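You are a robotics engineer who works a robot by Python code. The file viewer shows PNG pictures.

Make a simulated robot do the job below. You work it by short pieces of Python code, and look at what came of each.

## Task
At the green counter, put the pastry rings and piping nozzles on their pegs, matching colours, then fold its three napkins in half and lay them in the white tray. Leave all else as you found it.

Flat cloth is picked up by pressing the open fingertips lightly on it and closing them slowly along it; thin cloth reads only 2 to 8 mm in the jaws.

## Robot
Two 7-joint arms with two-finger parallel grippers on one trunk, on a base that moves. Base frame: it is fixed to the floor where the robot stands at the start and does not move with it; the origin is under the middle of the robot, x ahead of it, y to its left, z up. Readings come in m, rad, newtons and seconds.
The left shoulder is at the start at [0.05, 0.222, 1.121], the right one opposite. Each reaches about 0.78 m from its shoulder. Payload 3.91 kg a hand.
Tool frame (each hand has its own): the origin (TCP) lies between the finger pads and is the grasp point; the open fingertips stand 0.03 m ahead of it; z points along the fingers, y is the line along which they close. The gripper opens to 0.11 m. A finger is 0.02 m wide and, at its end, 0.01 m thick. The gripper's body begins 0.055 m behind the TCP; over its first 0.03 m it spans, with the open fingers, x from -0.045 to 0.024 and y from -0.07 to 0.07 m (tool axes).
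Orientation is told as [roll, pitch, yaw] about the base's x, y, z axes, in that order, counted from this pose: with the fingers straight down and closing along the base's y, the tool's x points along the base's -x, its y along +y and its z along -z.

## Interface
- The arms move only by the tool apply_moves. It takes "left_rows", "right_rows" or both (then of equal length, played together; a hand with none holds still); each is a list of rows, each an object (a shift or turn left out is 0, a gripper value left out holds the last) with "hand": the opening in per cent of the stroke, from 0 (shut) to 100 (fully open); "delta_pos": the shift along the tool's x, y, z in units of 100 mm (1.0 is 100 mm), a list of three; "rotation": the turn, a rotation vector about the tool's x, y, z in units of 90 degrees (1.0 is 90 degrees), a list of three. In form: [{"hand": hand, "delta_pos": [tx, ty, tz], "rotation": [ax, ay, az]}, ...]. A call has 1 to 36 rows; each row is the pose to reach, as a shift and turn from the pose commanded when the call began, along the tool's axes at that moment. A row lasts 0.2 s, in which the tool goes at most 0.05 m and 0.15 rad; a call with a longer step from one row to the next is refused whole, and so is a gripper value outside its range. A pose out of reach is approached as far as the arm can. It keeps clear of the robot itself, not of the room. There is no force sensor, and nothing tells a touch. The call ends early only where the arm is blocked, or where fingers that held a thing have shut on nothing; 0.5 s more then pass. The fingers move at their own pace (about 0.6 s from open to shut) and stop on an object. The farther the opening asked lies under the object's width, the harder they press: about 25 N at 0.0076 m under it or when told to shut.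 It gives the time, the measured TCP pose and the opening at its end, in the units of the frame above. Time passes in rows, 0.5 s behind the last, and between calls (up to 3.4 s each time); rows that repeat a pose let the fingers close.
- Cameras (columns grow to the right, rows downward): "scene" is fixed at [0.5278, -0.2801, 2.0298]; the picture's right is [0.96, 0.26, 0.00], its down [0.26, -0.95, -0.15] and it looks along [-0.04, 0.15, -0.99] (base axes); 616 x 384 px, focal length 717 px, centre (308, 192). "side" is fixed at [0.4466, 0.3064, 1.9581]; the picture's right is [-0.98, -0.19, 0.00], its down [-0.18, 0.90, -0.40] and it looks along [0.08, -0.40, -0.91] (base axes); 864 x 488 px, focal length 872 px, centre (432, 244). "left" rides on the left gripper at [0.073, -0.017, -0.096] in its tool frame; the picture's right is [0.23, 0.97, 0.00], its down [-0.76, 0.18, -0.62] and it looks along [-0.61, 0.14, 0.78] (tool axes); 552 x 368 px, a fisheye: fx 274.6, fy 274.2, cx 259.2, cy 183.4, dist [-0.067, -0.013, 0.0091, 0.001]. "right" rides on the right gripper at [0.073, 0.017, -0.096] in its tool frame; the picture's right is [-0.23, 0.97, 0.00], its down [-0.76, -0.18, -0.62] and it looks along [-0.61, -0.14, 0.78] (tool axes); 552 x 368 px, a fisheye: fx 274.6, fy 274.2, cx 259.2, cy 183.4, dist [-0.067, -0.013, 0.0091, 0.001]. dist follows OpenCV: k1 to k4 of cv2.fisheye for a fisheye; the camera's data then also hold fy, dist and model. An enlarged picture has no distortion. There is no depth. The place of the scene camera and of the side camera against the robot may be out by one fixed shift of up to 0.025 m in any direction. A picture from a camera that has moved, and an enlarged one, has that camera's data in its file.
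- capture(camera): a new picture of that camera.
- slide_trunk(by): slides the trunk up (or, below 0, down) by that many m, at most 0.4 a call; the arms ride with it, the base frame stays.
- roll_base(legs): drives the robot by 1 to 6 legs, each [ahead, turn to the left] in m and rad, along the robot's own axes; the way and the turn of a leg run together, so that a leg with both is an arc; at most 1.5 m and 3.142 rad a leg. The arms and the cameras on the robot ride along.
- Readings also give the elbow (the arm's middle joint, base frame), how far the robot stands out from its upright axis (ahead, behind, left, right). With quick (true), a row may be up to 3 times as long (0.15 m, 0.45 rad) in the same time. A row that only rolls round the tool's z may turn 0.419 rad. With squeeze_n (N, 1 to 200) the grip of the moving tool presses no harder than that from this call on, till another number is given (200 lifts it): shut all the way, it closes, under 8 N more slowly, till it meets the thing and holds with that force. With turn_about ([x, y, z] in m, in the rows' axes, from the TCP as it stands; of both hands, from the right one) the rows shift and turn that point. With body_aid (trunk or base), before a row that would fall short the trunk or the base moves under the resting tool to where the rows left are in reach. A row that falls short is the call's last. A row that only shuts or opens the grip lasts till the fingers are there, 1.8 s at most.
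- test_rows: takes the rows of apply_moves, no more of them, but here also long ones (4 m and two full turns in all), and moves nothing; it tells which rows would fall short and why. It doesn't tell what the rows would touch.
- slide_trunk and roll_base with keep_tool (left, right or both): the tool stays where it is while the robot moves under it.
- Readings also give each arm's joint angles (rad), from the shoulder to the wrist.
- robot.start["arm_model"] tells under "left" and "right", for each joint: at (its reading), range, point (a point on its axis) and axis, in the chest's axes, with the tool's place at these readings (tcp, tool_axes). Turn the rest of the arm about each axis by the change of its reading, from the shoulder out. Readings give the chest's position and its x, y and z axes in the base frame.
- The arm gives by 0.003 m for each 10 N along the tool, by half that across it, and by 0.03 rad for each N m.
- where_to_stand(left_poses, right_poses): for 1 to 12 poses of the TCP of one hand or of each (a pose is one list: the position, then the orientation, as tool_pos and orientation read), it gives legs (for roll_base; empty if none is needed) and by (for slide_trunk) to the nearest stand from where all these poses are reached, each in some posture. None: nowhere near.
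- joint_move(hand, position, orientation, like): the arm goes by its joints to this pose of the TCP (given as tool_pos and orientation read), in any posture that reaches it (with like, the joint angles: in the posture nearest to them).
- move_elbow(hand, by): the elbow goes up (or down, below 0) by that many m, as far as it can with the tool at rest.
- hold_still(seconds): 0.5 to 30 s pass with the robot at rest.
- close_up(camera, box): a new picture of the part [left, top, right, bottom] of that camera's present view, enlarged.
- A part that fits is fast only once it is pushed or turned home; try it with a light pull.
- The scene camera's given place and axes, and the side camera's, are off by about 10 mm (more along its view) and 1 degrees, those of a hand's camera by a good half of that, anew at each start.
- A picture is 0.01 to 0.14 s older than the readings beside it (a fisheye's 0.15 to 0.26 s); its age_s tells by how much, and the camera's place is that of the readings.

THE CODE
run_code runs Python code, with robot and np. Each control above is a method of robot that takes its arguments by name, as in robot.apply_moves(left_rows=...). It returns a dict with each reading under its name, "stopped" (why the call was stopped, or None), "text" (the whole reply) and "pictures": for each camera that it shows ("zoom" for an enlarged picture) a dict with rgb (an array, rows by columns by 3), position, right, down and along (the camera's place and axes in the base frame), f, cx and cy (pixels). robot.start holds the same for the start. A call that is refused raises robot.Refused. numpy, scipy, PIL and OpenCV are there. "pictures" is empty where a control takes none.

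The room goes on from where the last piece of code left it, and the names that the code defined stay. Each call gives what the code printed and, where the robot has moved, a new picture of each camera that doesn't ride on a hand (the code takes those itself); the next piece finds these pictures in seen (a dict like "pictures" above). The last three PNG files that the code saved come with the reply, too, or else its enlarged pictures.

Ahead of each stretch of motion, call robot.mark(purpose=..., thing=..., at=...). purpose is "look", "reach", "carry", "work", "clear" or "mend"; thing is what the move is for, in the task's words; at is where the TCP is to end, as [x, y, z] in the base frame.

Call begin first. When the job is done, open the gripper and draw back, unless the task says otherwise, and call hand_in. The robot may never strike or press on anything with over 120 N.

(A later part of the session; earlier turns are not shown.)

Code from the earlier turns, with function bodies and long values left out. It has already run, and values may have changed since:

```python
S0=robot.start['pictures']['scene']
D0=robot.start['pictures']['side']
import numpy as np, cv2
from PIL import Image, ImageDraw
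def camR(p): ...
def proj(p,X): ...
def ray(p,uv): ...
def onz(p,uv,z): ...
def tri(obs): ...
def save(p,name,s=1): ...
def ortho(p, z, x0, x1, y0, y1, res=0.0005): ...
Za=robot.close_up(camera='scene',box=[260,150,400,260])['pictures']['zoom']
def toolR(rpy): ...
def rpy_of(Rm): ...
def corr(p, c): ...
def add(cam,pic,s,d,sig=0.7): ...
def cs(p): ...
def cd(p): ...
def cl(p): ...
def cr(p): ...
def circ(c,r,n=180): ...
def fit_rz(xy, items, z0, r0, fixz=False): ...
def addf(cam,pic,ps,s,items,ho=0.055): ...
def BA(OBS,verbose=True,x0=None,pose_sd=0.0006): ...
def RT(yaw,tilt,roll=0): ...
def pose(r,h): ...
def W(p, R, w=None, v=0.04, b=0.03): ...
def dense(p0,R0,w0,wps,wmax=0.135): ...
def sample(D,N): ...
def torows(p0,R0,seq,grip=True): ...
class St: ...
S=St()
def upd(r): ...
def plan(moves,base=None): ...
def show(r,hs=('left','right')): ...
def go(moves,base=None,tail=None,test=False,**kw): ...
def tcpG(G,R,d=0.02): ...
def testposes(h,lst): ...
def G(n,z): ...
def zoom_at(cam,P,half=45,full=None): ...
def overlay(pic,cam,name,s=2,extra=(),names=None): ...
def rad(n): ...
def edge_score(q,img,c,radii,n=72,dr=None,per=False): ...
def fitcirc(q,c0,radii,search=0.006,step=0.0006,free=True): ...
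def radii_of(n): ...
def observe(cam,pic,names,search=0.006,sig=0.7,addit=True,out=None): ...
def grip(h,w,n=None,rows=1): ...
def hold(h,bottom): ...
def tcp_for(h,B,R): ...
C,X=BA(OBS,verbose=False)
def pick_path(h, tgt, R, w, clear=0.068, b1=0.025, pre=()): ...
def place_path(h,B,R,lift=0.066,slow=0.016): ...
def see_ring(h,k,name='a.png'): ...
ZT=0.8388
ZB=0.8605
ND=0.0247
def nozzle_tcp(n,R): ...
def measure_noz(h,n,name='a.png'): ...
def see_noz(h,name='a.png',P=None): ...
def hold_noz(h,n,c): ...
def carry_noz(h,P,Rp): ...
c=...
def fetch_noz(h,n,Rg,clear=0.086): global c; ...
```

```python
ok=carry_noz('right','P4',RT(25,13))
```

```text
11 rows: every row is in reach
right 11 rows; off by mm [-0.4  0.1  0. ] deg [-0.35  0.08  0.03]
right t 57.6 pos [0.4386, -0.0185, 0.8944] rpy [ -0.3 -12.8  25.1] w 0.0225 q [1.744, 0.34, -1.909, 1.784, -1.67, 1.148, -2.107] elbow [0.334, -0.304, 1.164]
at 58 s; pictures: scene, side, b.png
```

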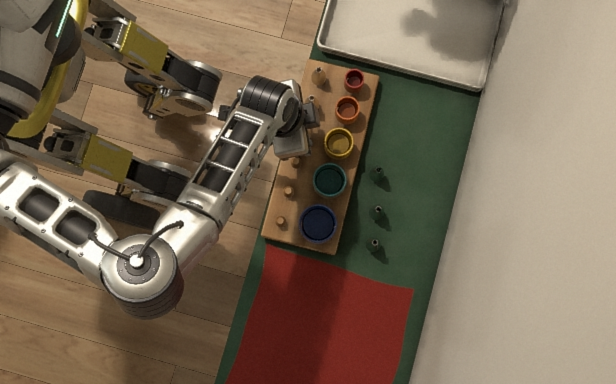

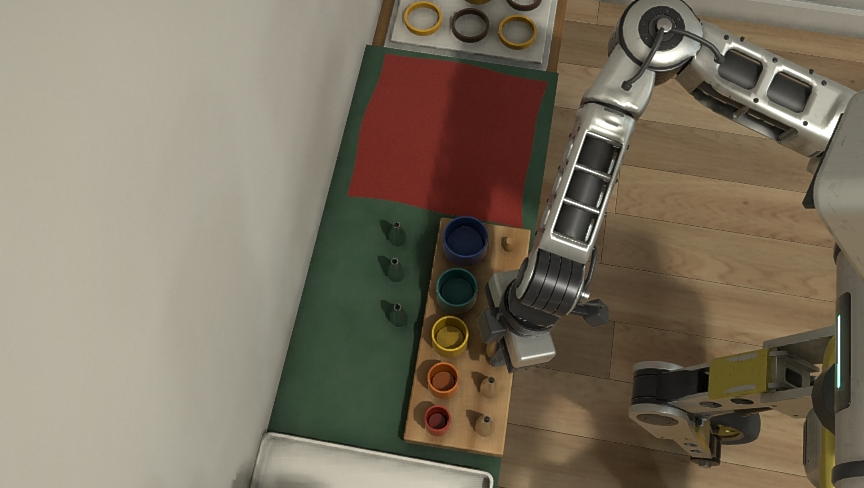

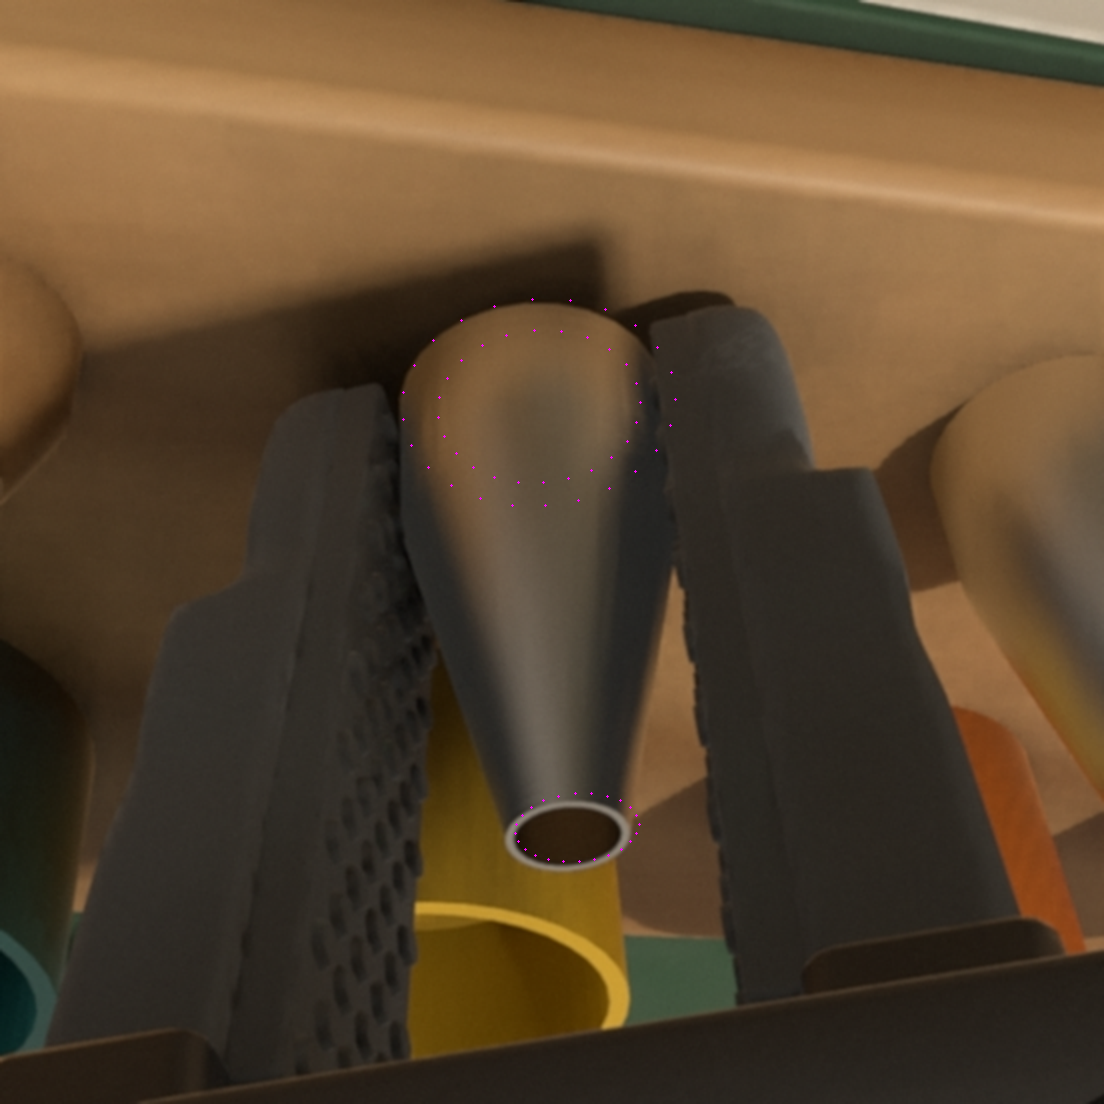

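```python
def let_go(h):
    robot.mark(purpose='clear',thing='piping nozzle',at=list(S.pose[h][0])); grip(h,ND+0.007)
let_go('right')
if fetch_noz('right','N3',RT(15,11)) and 0.021<S.w['right']<0.025 and np.linalg.norm((c-X['N3'])[:2])<0.003:
    carry_noz('right','P3',RT(10,11))
```

```text
right t 58.1 pos [0.4386, -0.0185, 0.8943] rpy [ -0.3 -12.8  25.1] w 0.0315 q [1.744, 0.34, -1.909, 1.784, -1.67, 1.147, -2.107] elbow [0.334, -0.304, 1.164]
10 rows: every row is in reach
right 10 rows; off by mm [0.4 0.3 0.7] deg [ 0.38 -0.32  0.07]
right t 60.5 pos [0.574, -0.0446, 0.8732] rpy [  0.3 -11.4  15. ] w 0.0345 q [1.611, 0.19, -1.881, 1.105, -1.517, 1.159, -2.478] elbow [0.346, -0.26, 1.127]
right t 62.0 pos [0.5738, -0.0445, 0.8731] rpy [  0.3 -11.4  15. ] w 0.0234 q [1.611, 0.19, -1.881, 1.105, -1.517, 1.159, -2.477] elbow [0.346, -0.26, 1.127]
tip at [ 0.5783 -0.0437  0.8839] dia 9.3 shift [0.1 0.  0. ] 2.27
held bottom in tool [0.0023 0.     0.0345]
10 rows: every row is in reach
right 10 rows; off by mm [-0.1 -0.2 -0. ] deg [0.06 0.3  0.05]
right t 64.4 pos [0.4418, -0.067, 0.8952] rpy [  0.1 -10.7  10. ] w 0.0234 q [1.77, 0.452, -1.937, 1.831, -1.646, 1.185, -1.925] elbow [0.322, -0.336, 1.168]
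at 64 s; pictures: scene, side, a.png, b.png
```

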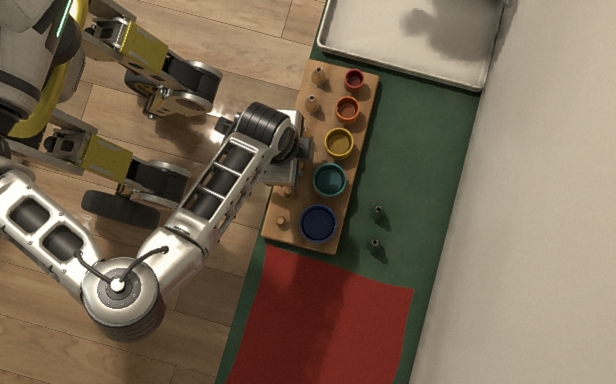

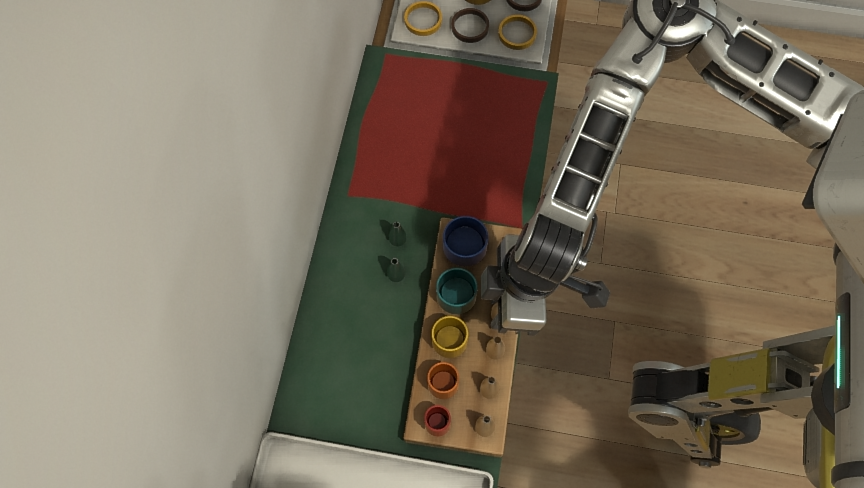

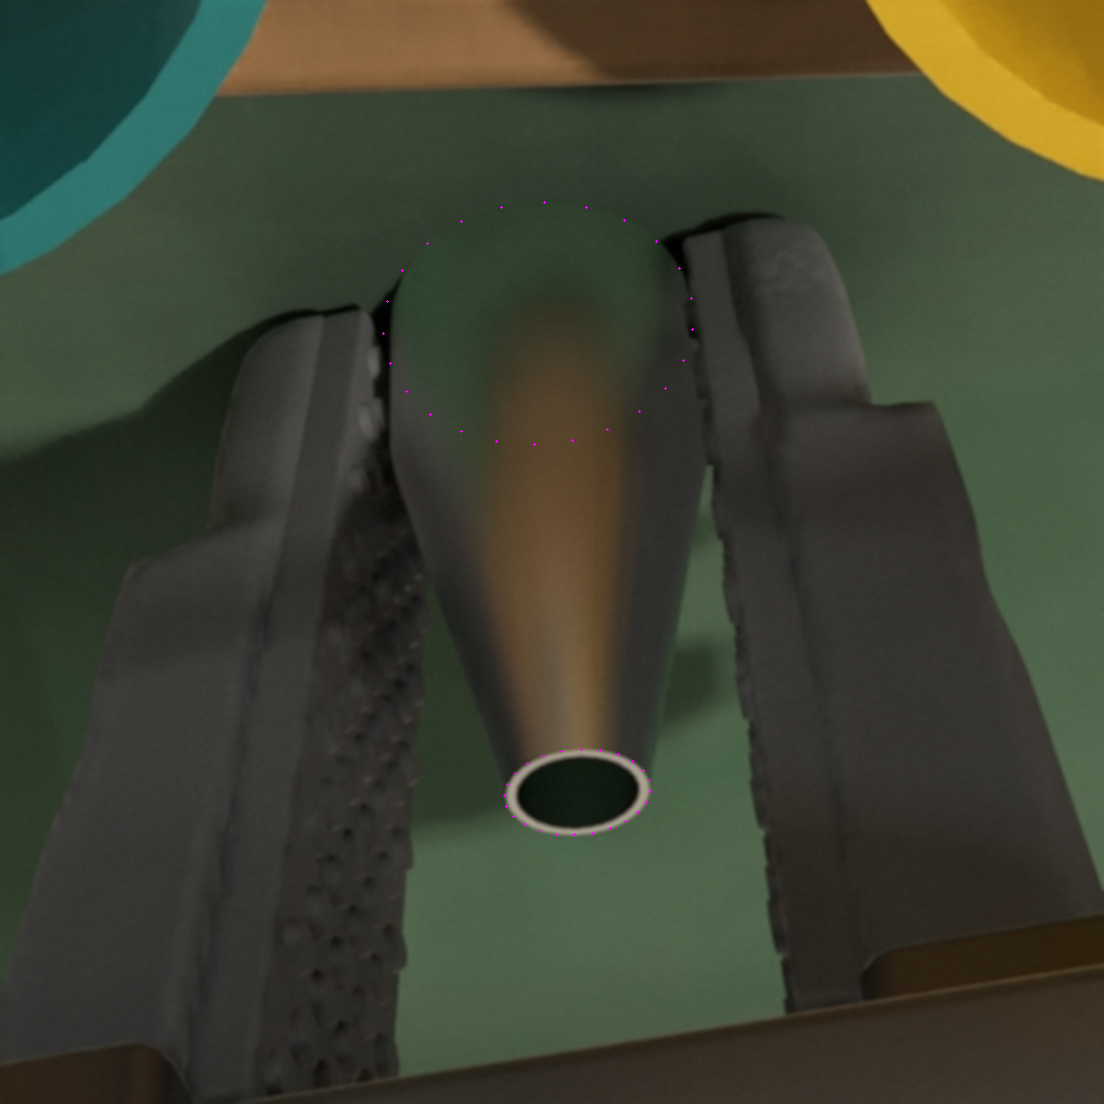

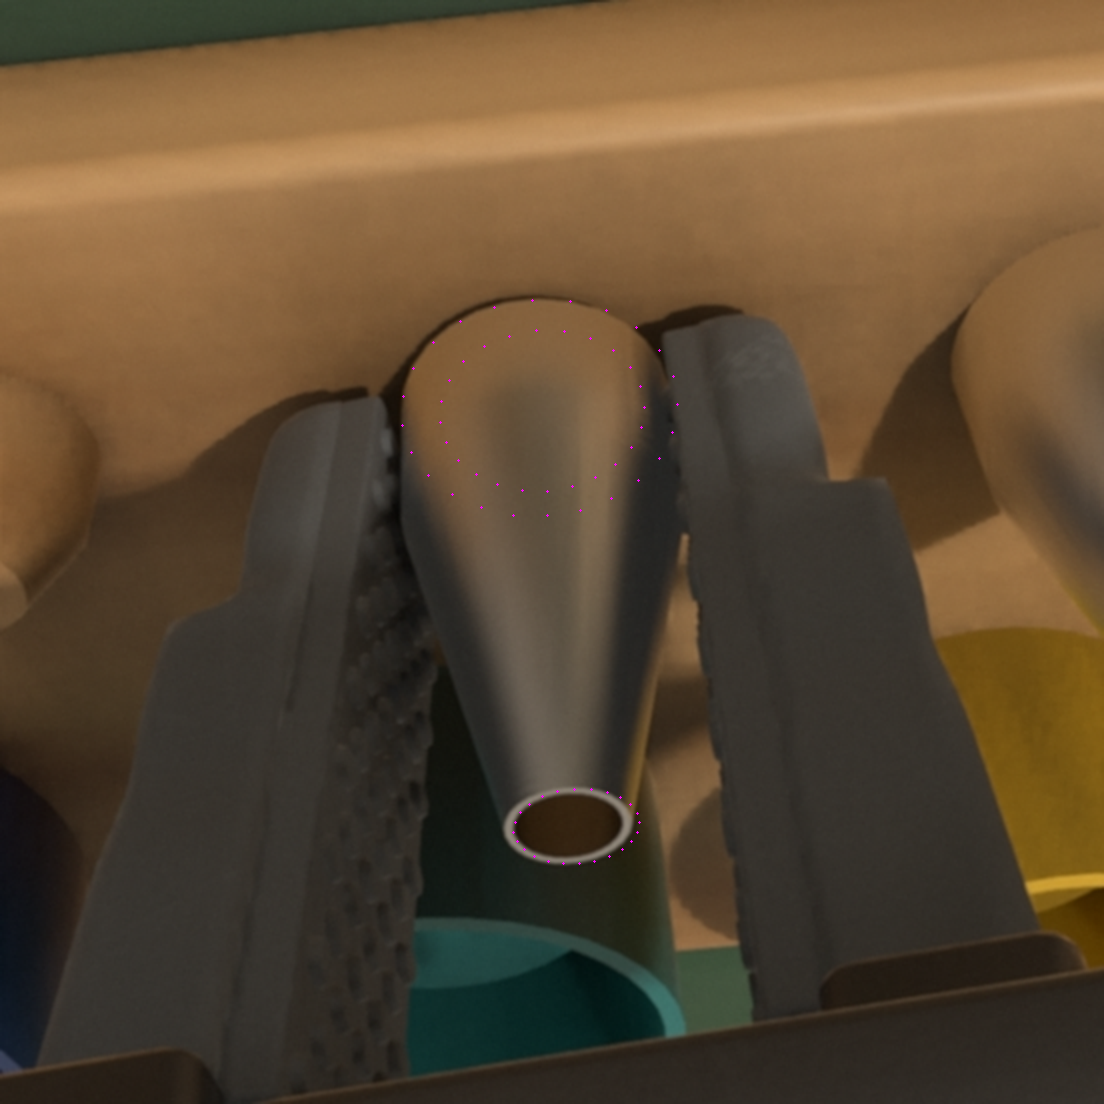

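```python
let_go('right')
if fetch_noz('right','N2',RT(3,11)) and 0.021<S.w['right']<0.025 and np.linalg.norm((c-X['N2'])[:2])<0.003:
    carry_noz('right','P2',RT(2,11))
```

```text
right t 65.0 pos [0.4418, -0.0669, 0.8952] rpy [  0.1 -10.7  10. ] w 0.0314 q [1.77, 0.452, -1.937, 1.831, -1.648, 1.185, -1.925] elbow [0.322, -0.336, 1.168]
10 rows: every row is in reach
right 10 rows; off by mm [ 0.5 -0.6  0.2] deg [-0.29  0.1  -0.13]
right t 67.4 pos [0.5907, -0.1064, 0.8727] rpy [ -0.3 -10.9   2.9] w 0.0314 q [1.62, 0.288, -1.897, 1.093, -1.52, 1.18, -2.375] elbow [0.341, -0.289, 1.128]
right t 68.8 pos [0.5907, -0.1062, 0.8735] rpy [ -0.3 -10.9   2.9] w 0.0226 q [1.62, 0.288, -1.895, 1.093, -1.52, 1.182, -2.375] elbow [0.341, -0.289, 1.128]
tip at [ 0.595  -0.1065  0.8842] dia 9.3 shift [-0.1 -0.9  0. ] 2.36
held bottom in tool [0.0023 0.     0.0349]
11 rows: every row is in reach
right 11 rows; off by mm [ 0.1 -0.3 -0.2] deg [ 0.23 -0.11 -0.07]
right t 71.4 pos [0.4435, -0.1164, 0.8954] rpy [  0.2 -11.1   1.9] w 0.0226 q [1.791, 0.59, -1.972, 1.897, -1.676, 1.189, -1.854] elbow [0.303, -0.372, 1.17]
at 71 s; pictures: scene, side, a.png, b.png
```

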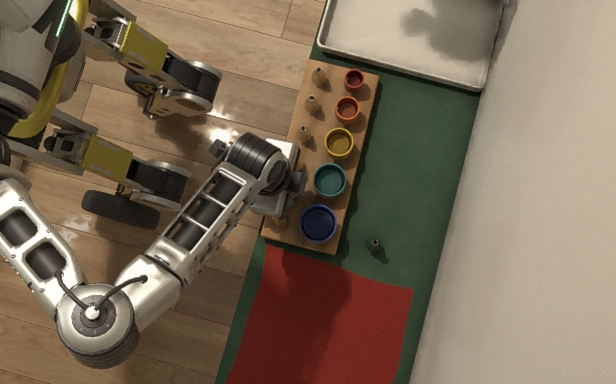

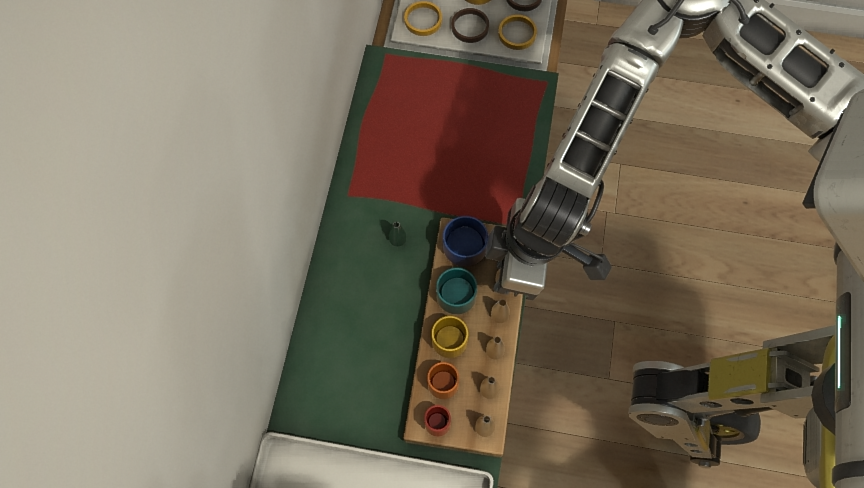

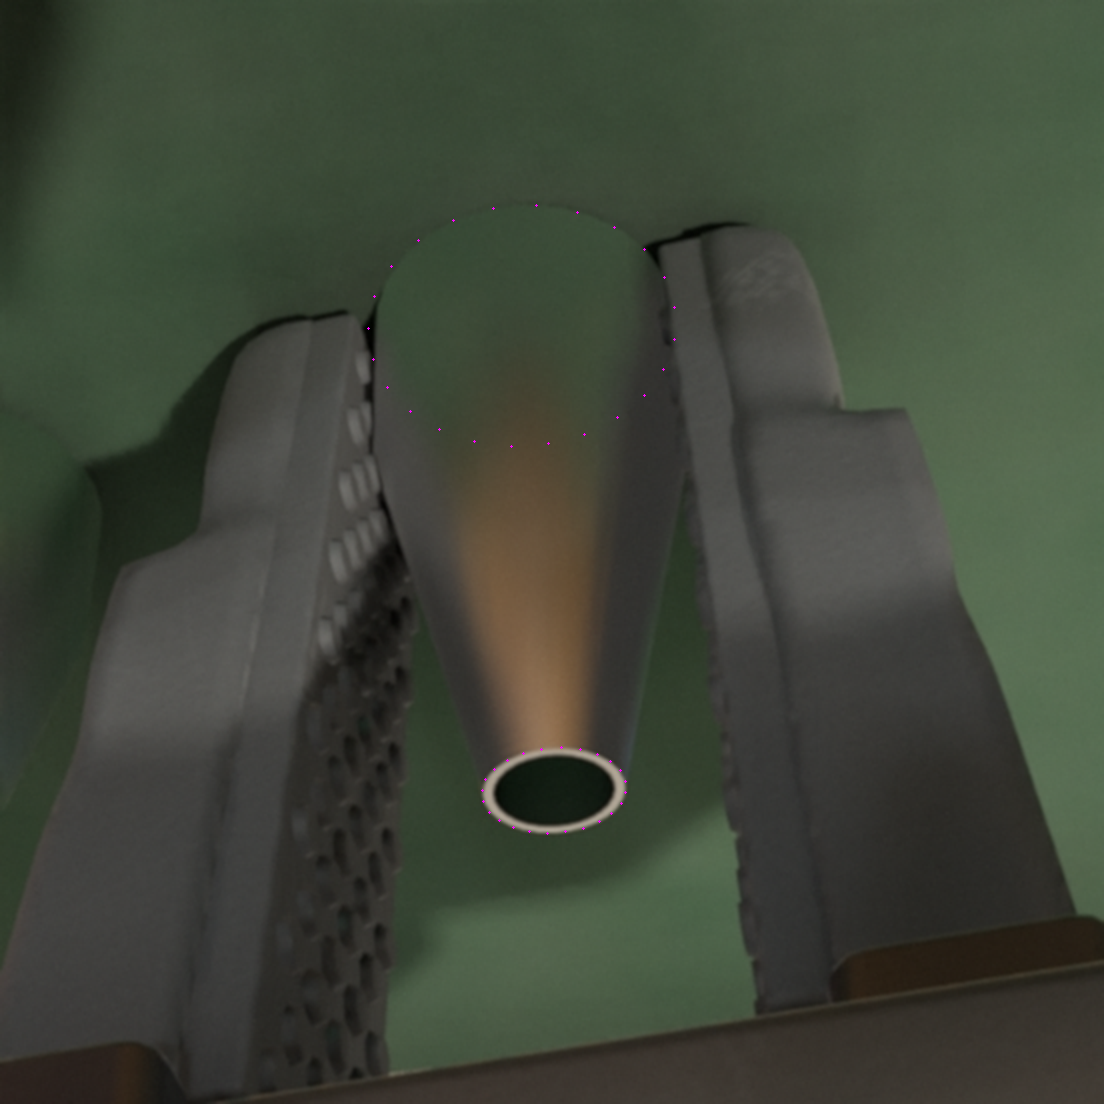

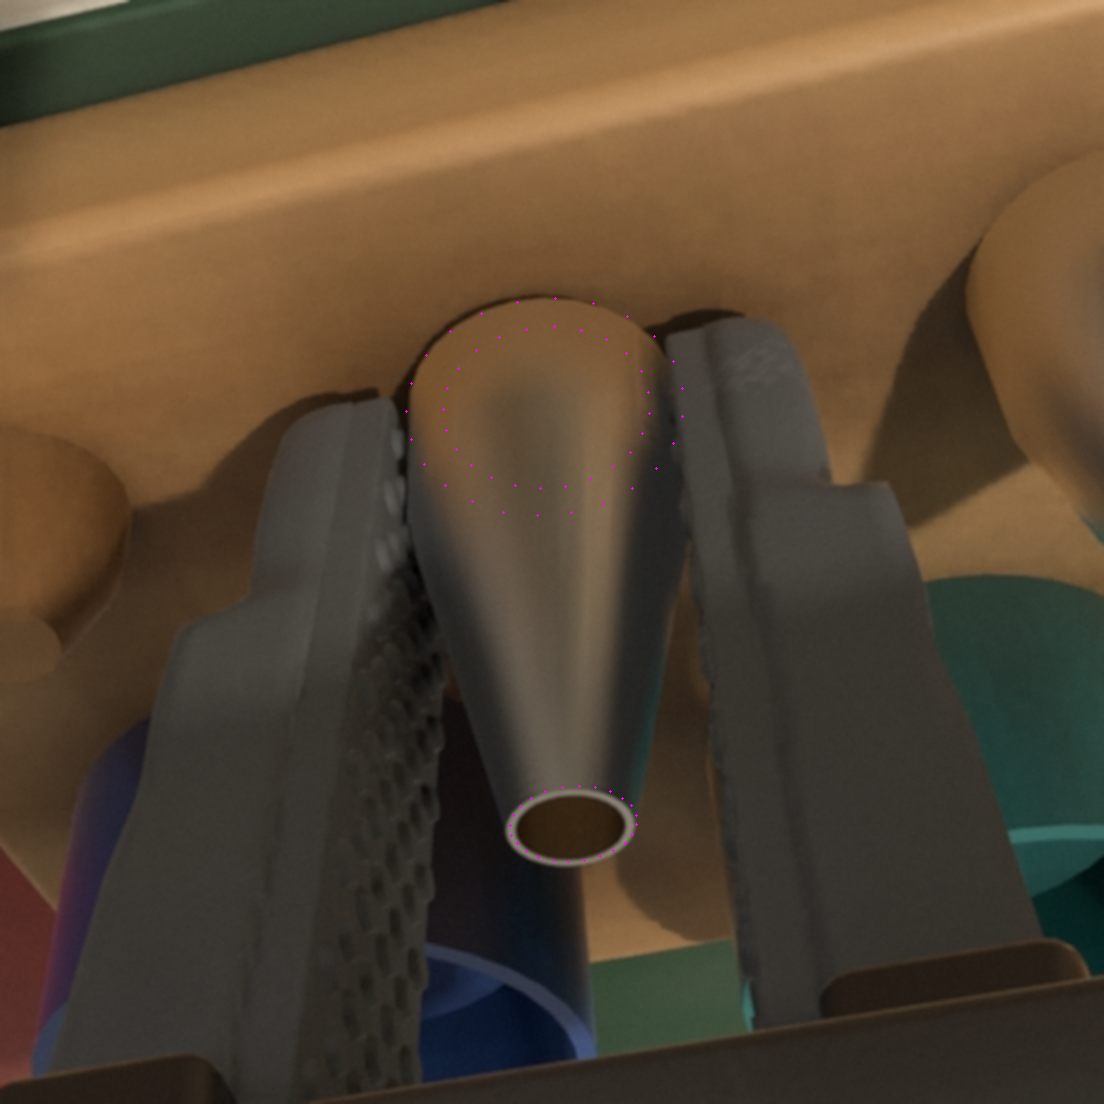

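```python
Dred=robot.capture(camera='side')['pictures']['side']
Zred=robot.close_up(camera='side',box=[335,35,570,240])['pictures']['zoom']
let_go('right')
if fetch_noz('right','N1',RT(0,11)) and 0.021<S.w['right']<0.025 and np.linalg.norm((c-X['N1'])[:2])<0.003:
    carry_noz('right','P1',RT(0,11))
```

```text
right t 71.9 pos [0.4433, -0.1164, 0.8953] rpy [  0.2 -11.1   1.9] w 0.0316 q [1.791, 0.59, -1.972, 1.897, -1.676, 1.189, -1.852] elbow [0.303, -0.373, 1.17]
10 rows: every row is in reach
right 10 rows; off by mm [-0.   0.6 -0.4] deg [ 0.   -0.    0.17]
right t 74.4 pos [0.5991, -0.1576, 0.8721] rpy [  0.  -11.    0.2] w 0.0316 q [1.616, 0.389, -1.901, 1.096, -1.515, 1.166, -2.426] elbow [0.333, -0.318, 1.128]
right t 75.6 pos [0.5991, -0.1578, 0.872] rpy [  0.  -11.    0.2] w 0.0226 q [1.616, 0.389, -1.901, 1.098, -1.517, 1.166, -2.426] elbow [0.333, -0.318, 1.128]
tip at [ 0.6035 -0.1579  0.8842] dia 9.2 shift [-0.4  0.2  0. ] 2.32
held bottom in tool [ 0.0018 -0.      0.0335]
11 rows: every row is in reach
right 11 rows; off by mm [-0.2  0.2 -0. ] deg [ 0.   -0.    0.17]
right t 78.1 pos [0.4447, -0.1658, 0.8941] rpy [  0.  -11.    0.2] w 0.0225 q [1.803, 0.737, -1.995, 1.936, -1.689, 1.189, -1.93] elbow [0.278, -0.409, 1.167]
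at 78 s; pictures: scene, side, a.png, b.png
```

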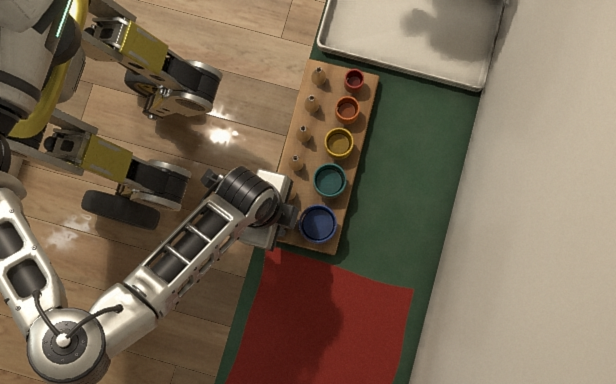

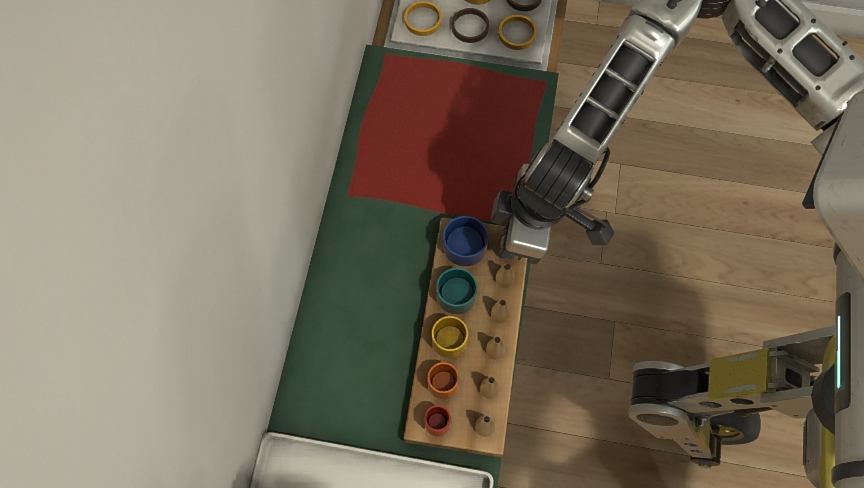

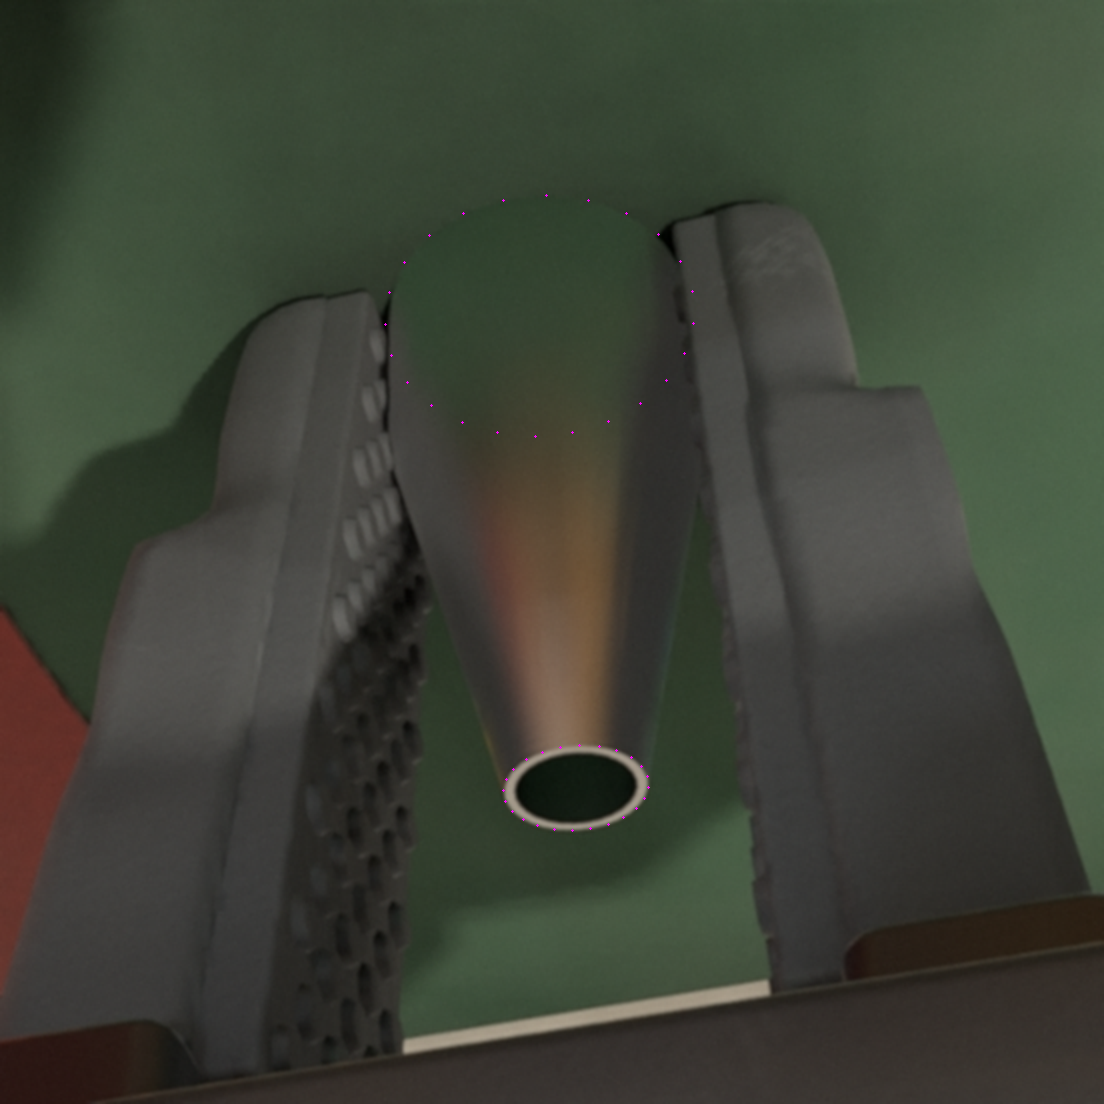

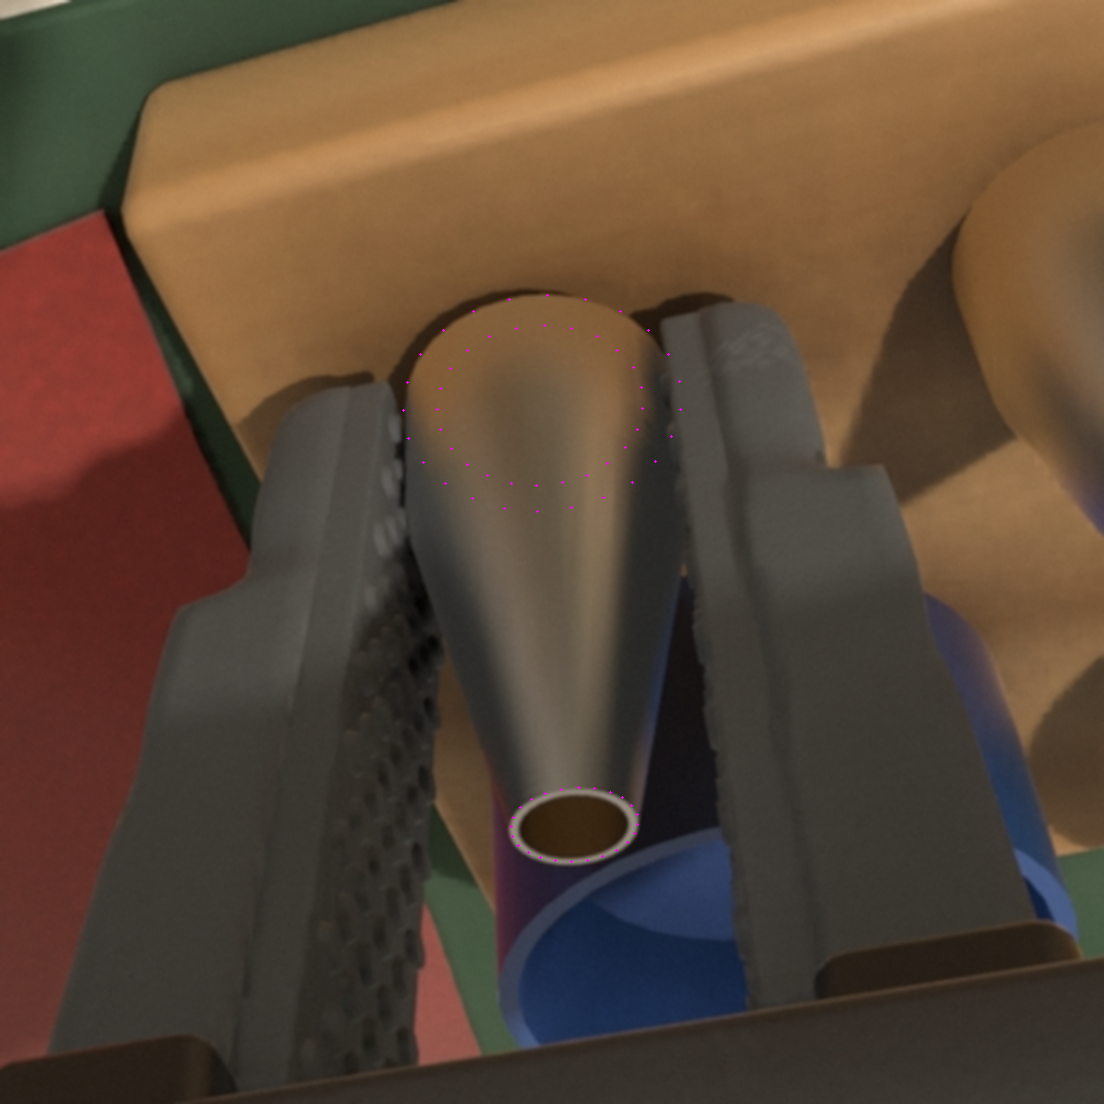

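```python
let_go('right')
def grid_img(im,x0,x1,y0,y1,res,step=0.05):
    im=Image.fromarray(im); d=ImageDraw.Draw(im)
    for x in np.arange(np.ceil(x0/step)*step,x1,step):
        v=(x1-x)/res; d.line([0,v,12,v],fill=(0,255,255)); d.text((14,v-5),'%.2f'%x,fill=(0,255,255))
        for y in np.arange(np.ceil(y0/step)*step,y1,step):
            u=(y1-y)/res; d.line([u-3,v,u+3,v],fill=(0,255,255)); d.line([u,v-3,u,v+3],fill=(0,255,255))
    for y in np.arange(np.ceil(y0/step)*step,y1,step):
        u=(y1-y)/res; d.text((u-12,2),'%.2f'%y,fill=(0,255,255))
    return im
def top(pic,cam,z,x0,x1,y0,y1,name,res=0.0005):
    im=ortho(corr(pic,C[cam]),z,x0,x1,y0,y1,res); grid_img(im,x0,x1,y0,y1,res).save(name); return im
o=top(Zred,'side',ZT+0.002,0.39,0.74,-0.62,-0.14,'a.png')
L5=robot.capture(camera='left')['pictures']['left']
L5a=robot.close_up(camera='left',box=[105,15,270,225])['pictures']['zoom']
L5b=robot.close_up(camera='left',box=[215,30,430,235])['pictures']['zoom']
L5c=robot.close_up(camera='left',box=[365,85,510,240])['pictures']['zoom']
o=top(L5,'left',ZT+0.002,0.38,0.76,0.08,1.10,'b.png',0.0007)
save(L5a,'c.png',2)
```

```text
right t 78.7 pos [0.4448, -0.1658, 0.8943] rpy [  0.  -11.   -0.3] w 0.0315 q [1.803, 0.737, -1.995, 1.936, -1.691, 1.19, -1.92] elbow [0.278, -0.409, 1.167]
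at 79 s; pictures: scene, side, a.png, b.png, c.png
```

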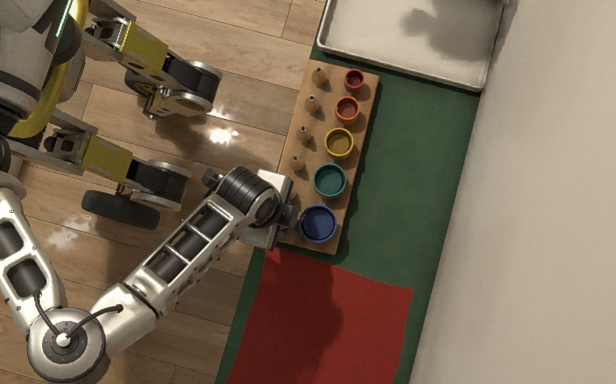

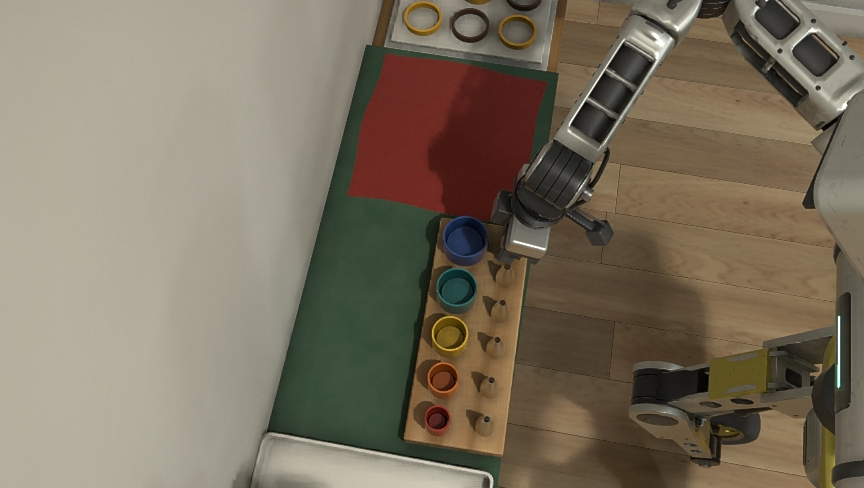

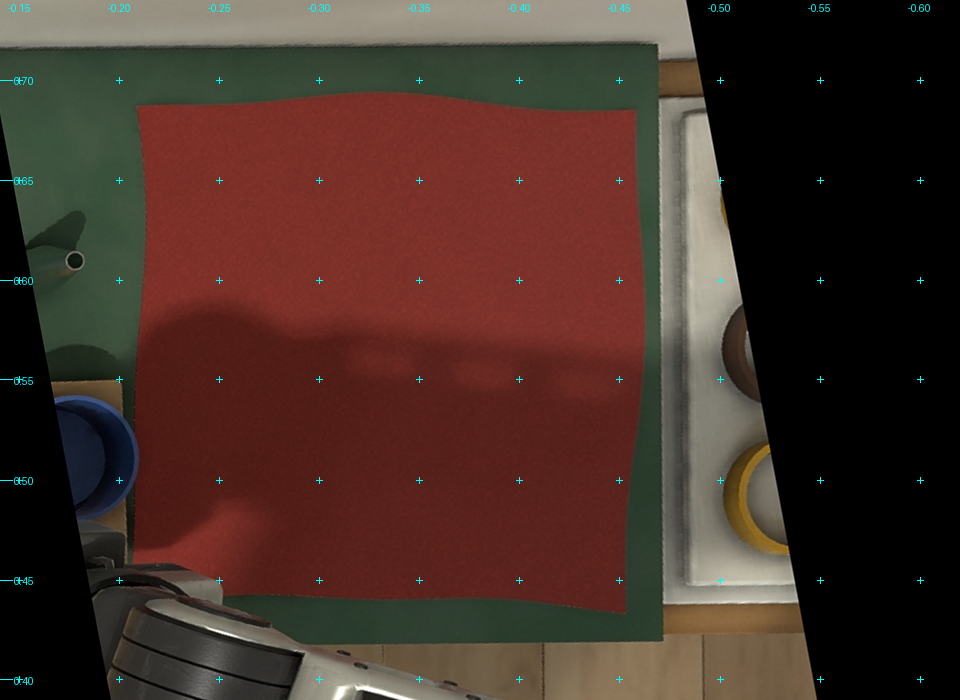

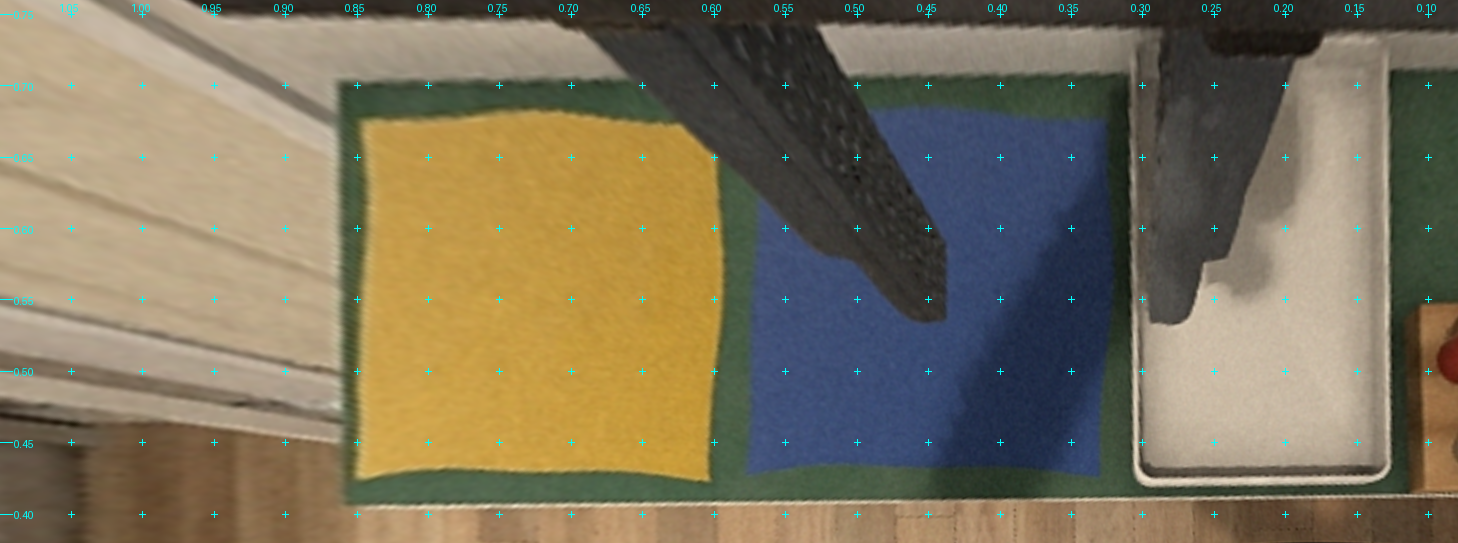

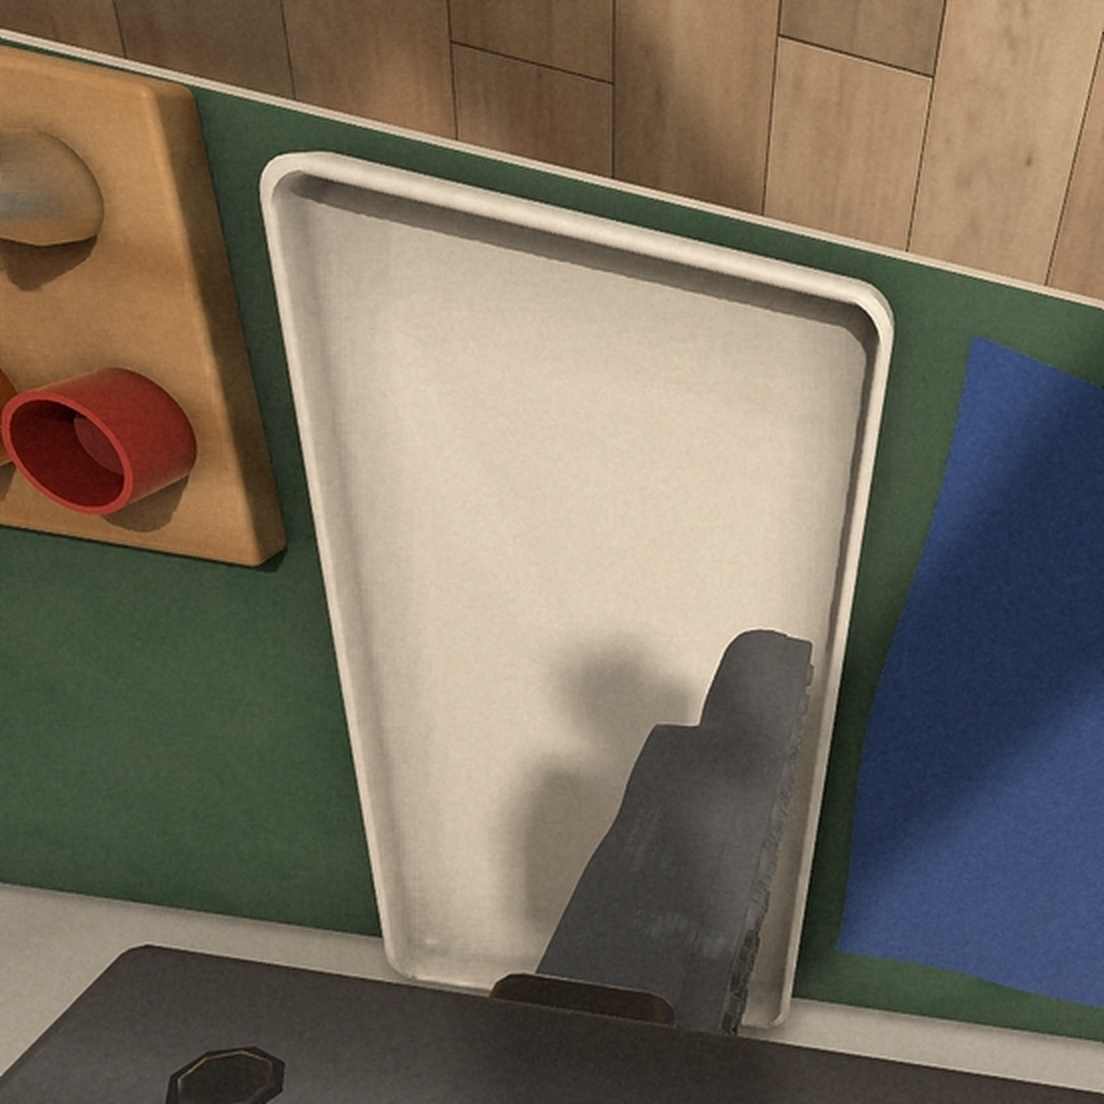

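```python
Hs=robot.close_up(camera='scene',box=[190,150,320,270])['pictures']['zoom']
Hd=robot.close_up(camera='side',box=[470,120,630,280])['pictures']['zoom']
def draw_pts(pic,cam,name,segs,s=2):
    q=corr(pic,C[cam]); im=Image.fromarray(pic['rgb']).resize((int(pic['rgb'].shape[1]*s),int(pic['rgb'].shape[0]*s)),Image.LANCZOS); d=ImageDraw.Draw(im)
    for A,B in segs:
        uv=proj(q,np.linspace(A,B,12))*s; d.line([tuple(x) for x in uv],fill=(255,0,255))
    im.save(name)
def boxsegs(p,R,lo,hi):
    import itertools
    cs_=[np.array(c) for c in itertools.product(*zip(lo,hi))]; out=[]
    for a in cs_:
        for b in cs_:
            if (a!=b).sum()==1 and tuple(a)<tuple(b): out.append((p+R@a,p+R@b))
    return out
p0,R0_=S.pose['right']
sg=boxsegs(p0,R0_,(-0.045,-0.07,-0.085),(0.024,0.07,-0.055))
draw_pts(Hs,'scene','a.png',sg); draw_pts(Hd,'side','b.png',sg,1.5)
print('leg',tri([(cs(S0),(218,85)),(cd(D0),(632,385))]))
print('leg2',tri([(cs(S0),(150,118)),(cd(D0),(700,440))]))
```

```text
leg (array([0.28471308, 0.01200699, 0.91267196]), [np.float64(0.00901886314028309), np.float64(0.009018863140283084)])
leg2 (array([ 0.11313506, -0.01253121,  0.6079516 ]), [np.float64(0.0010685321529259925), np.float64(0.001068532152926073)])
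at 79 s; pictures: a.png, b.png
```

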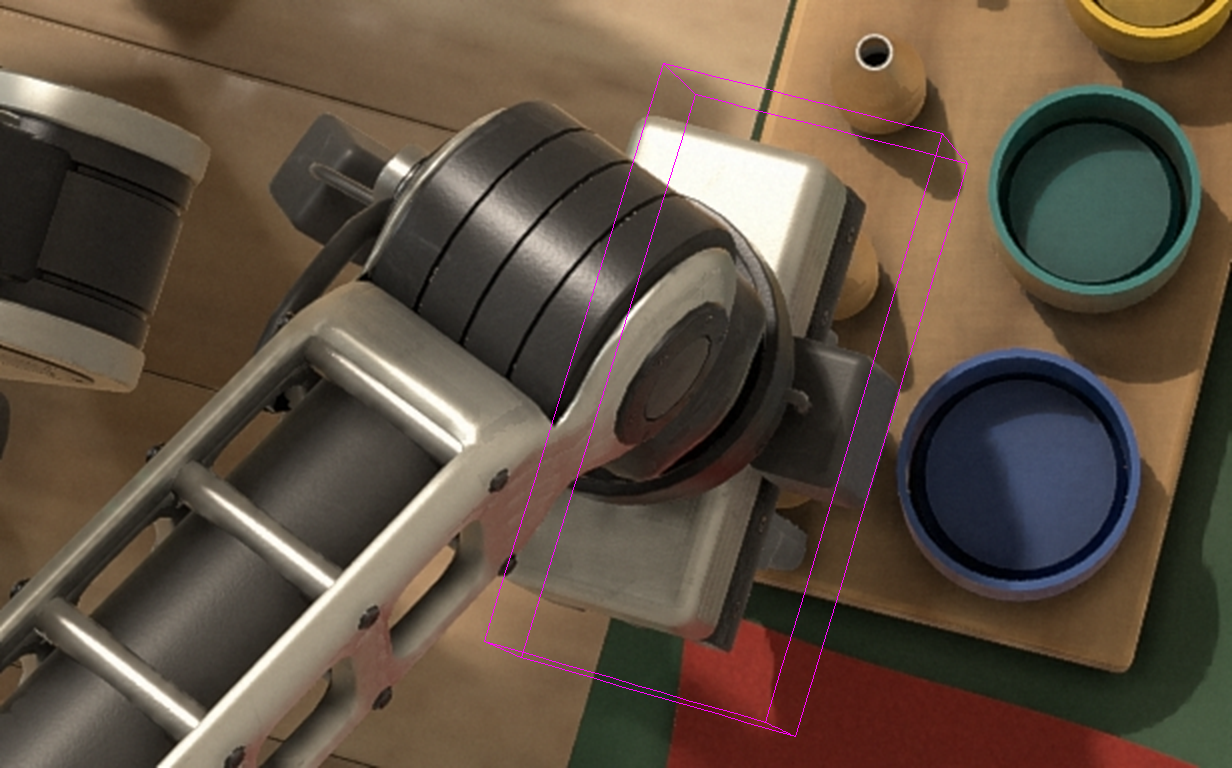

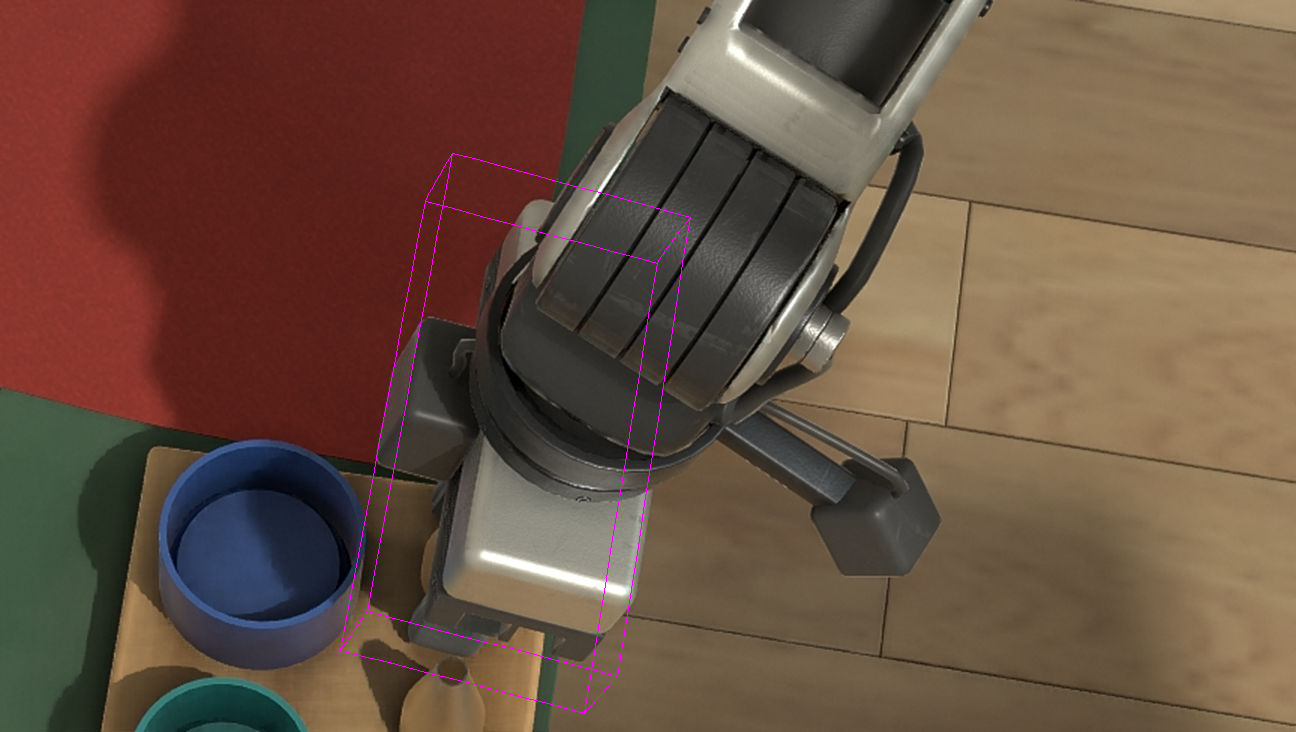

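```python
R6=robot.capture(camera='right')['pictures']['right']; save(R6,'a.png',2)
R6a=robot.close_up(camera='right',box=[40,70,230,200])['pictures']['zoom']; save(R6a,'b.png',2)
T1=robot.close_up(camera='scene',box=[305,0,515,100])['pictures']['zoom']; save(T1,'c.png',2)
```

```text
at 79 s; pictures: a.png, b.png, c.png
```

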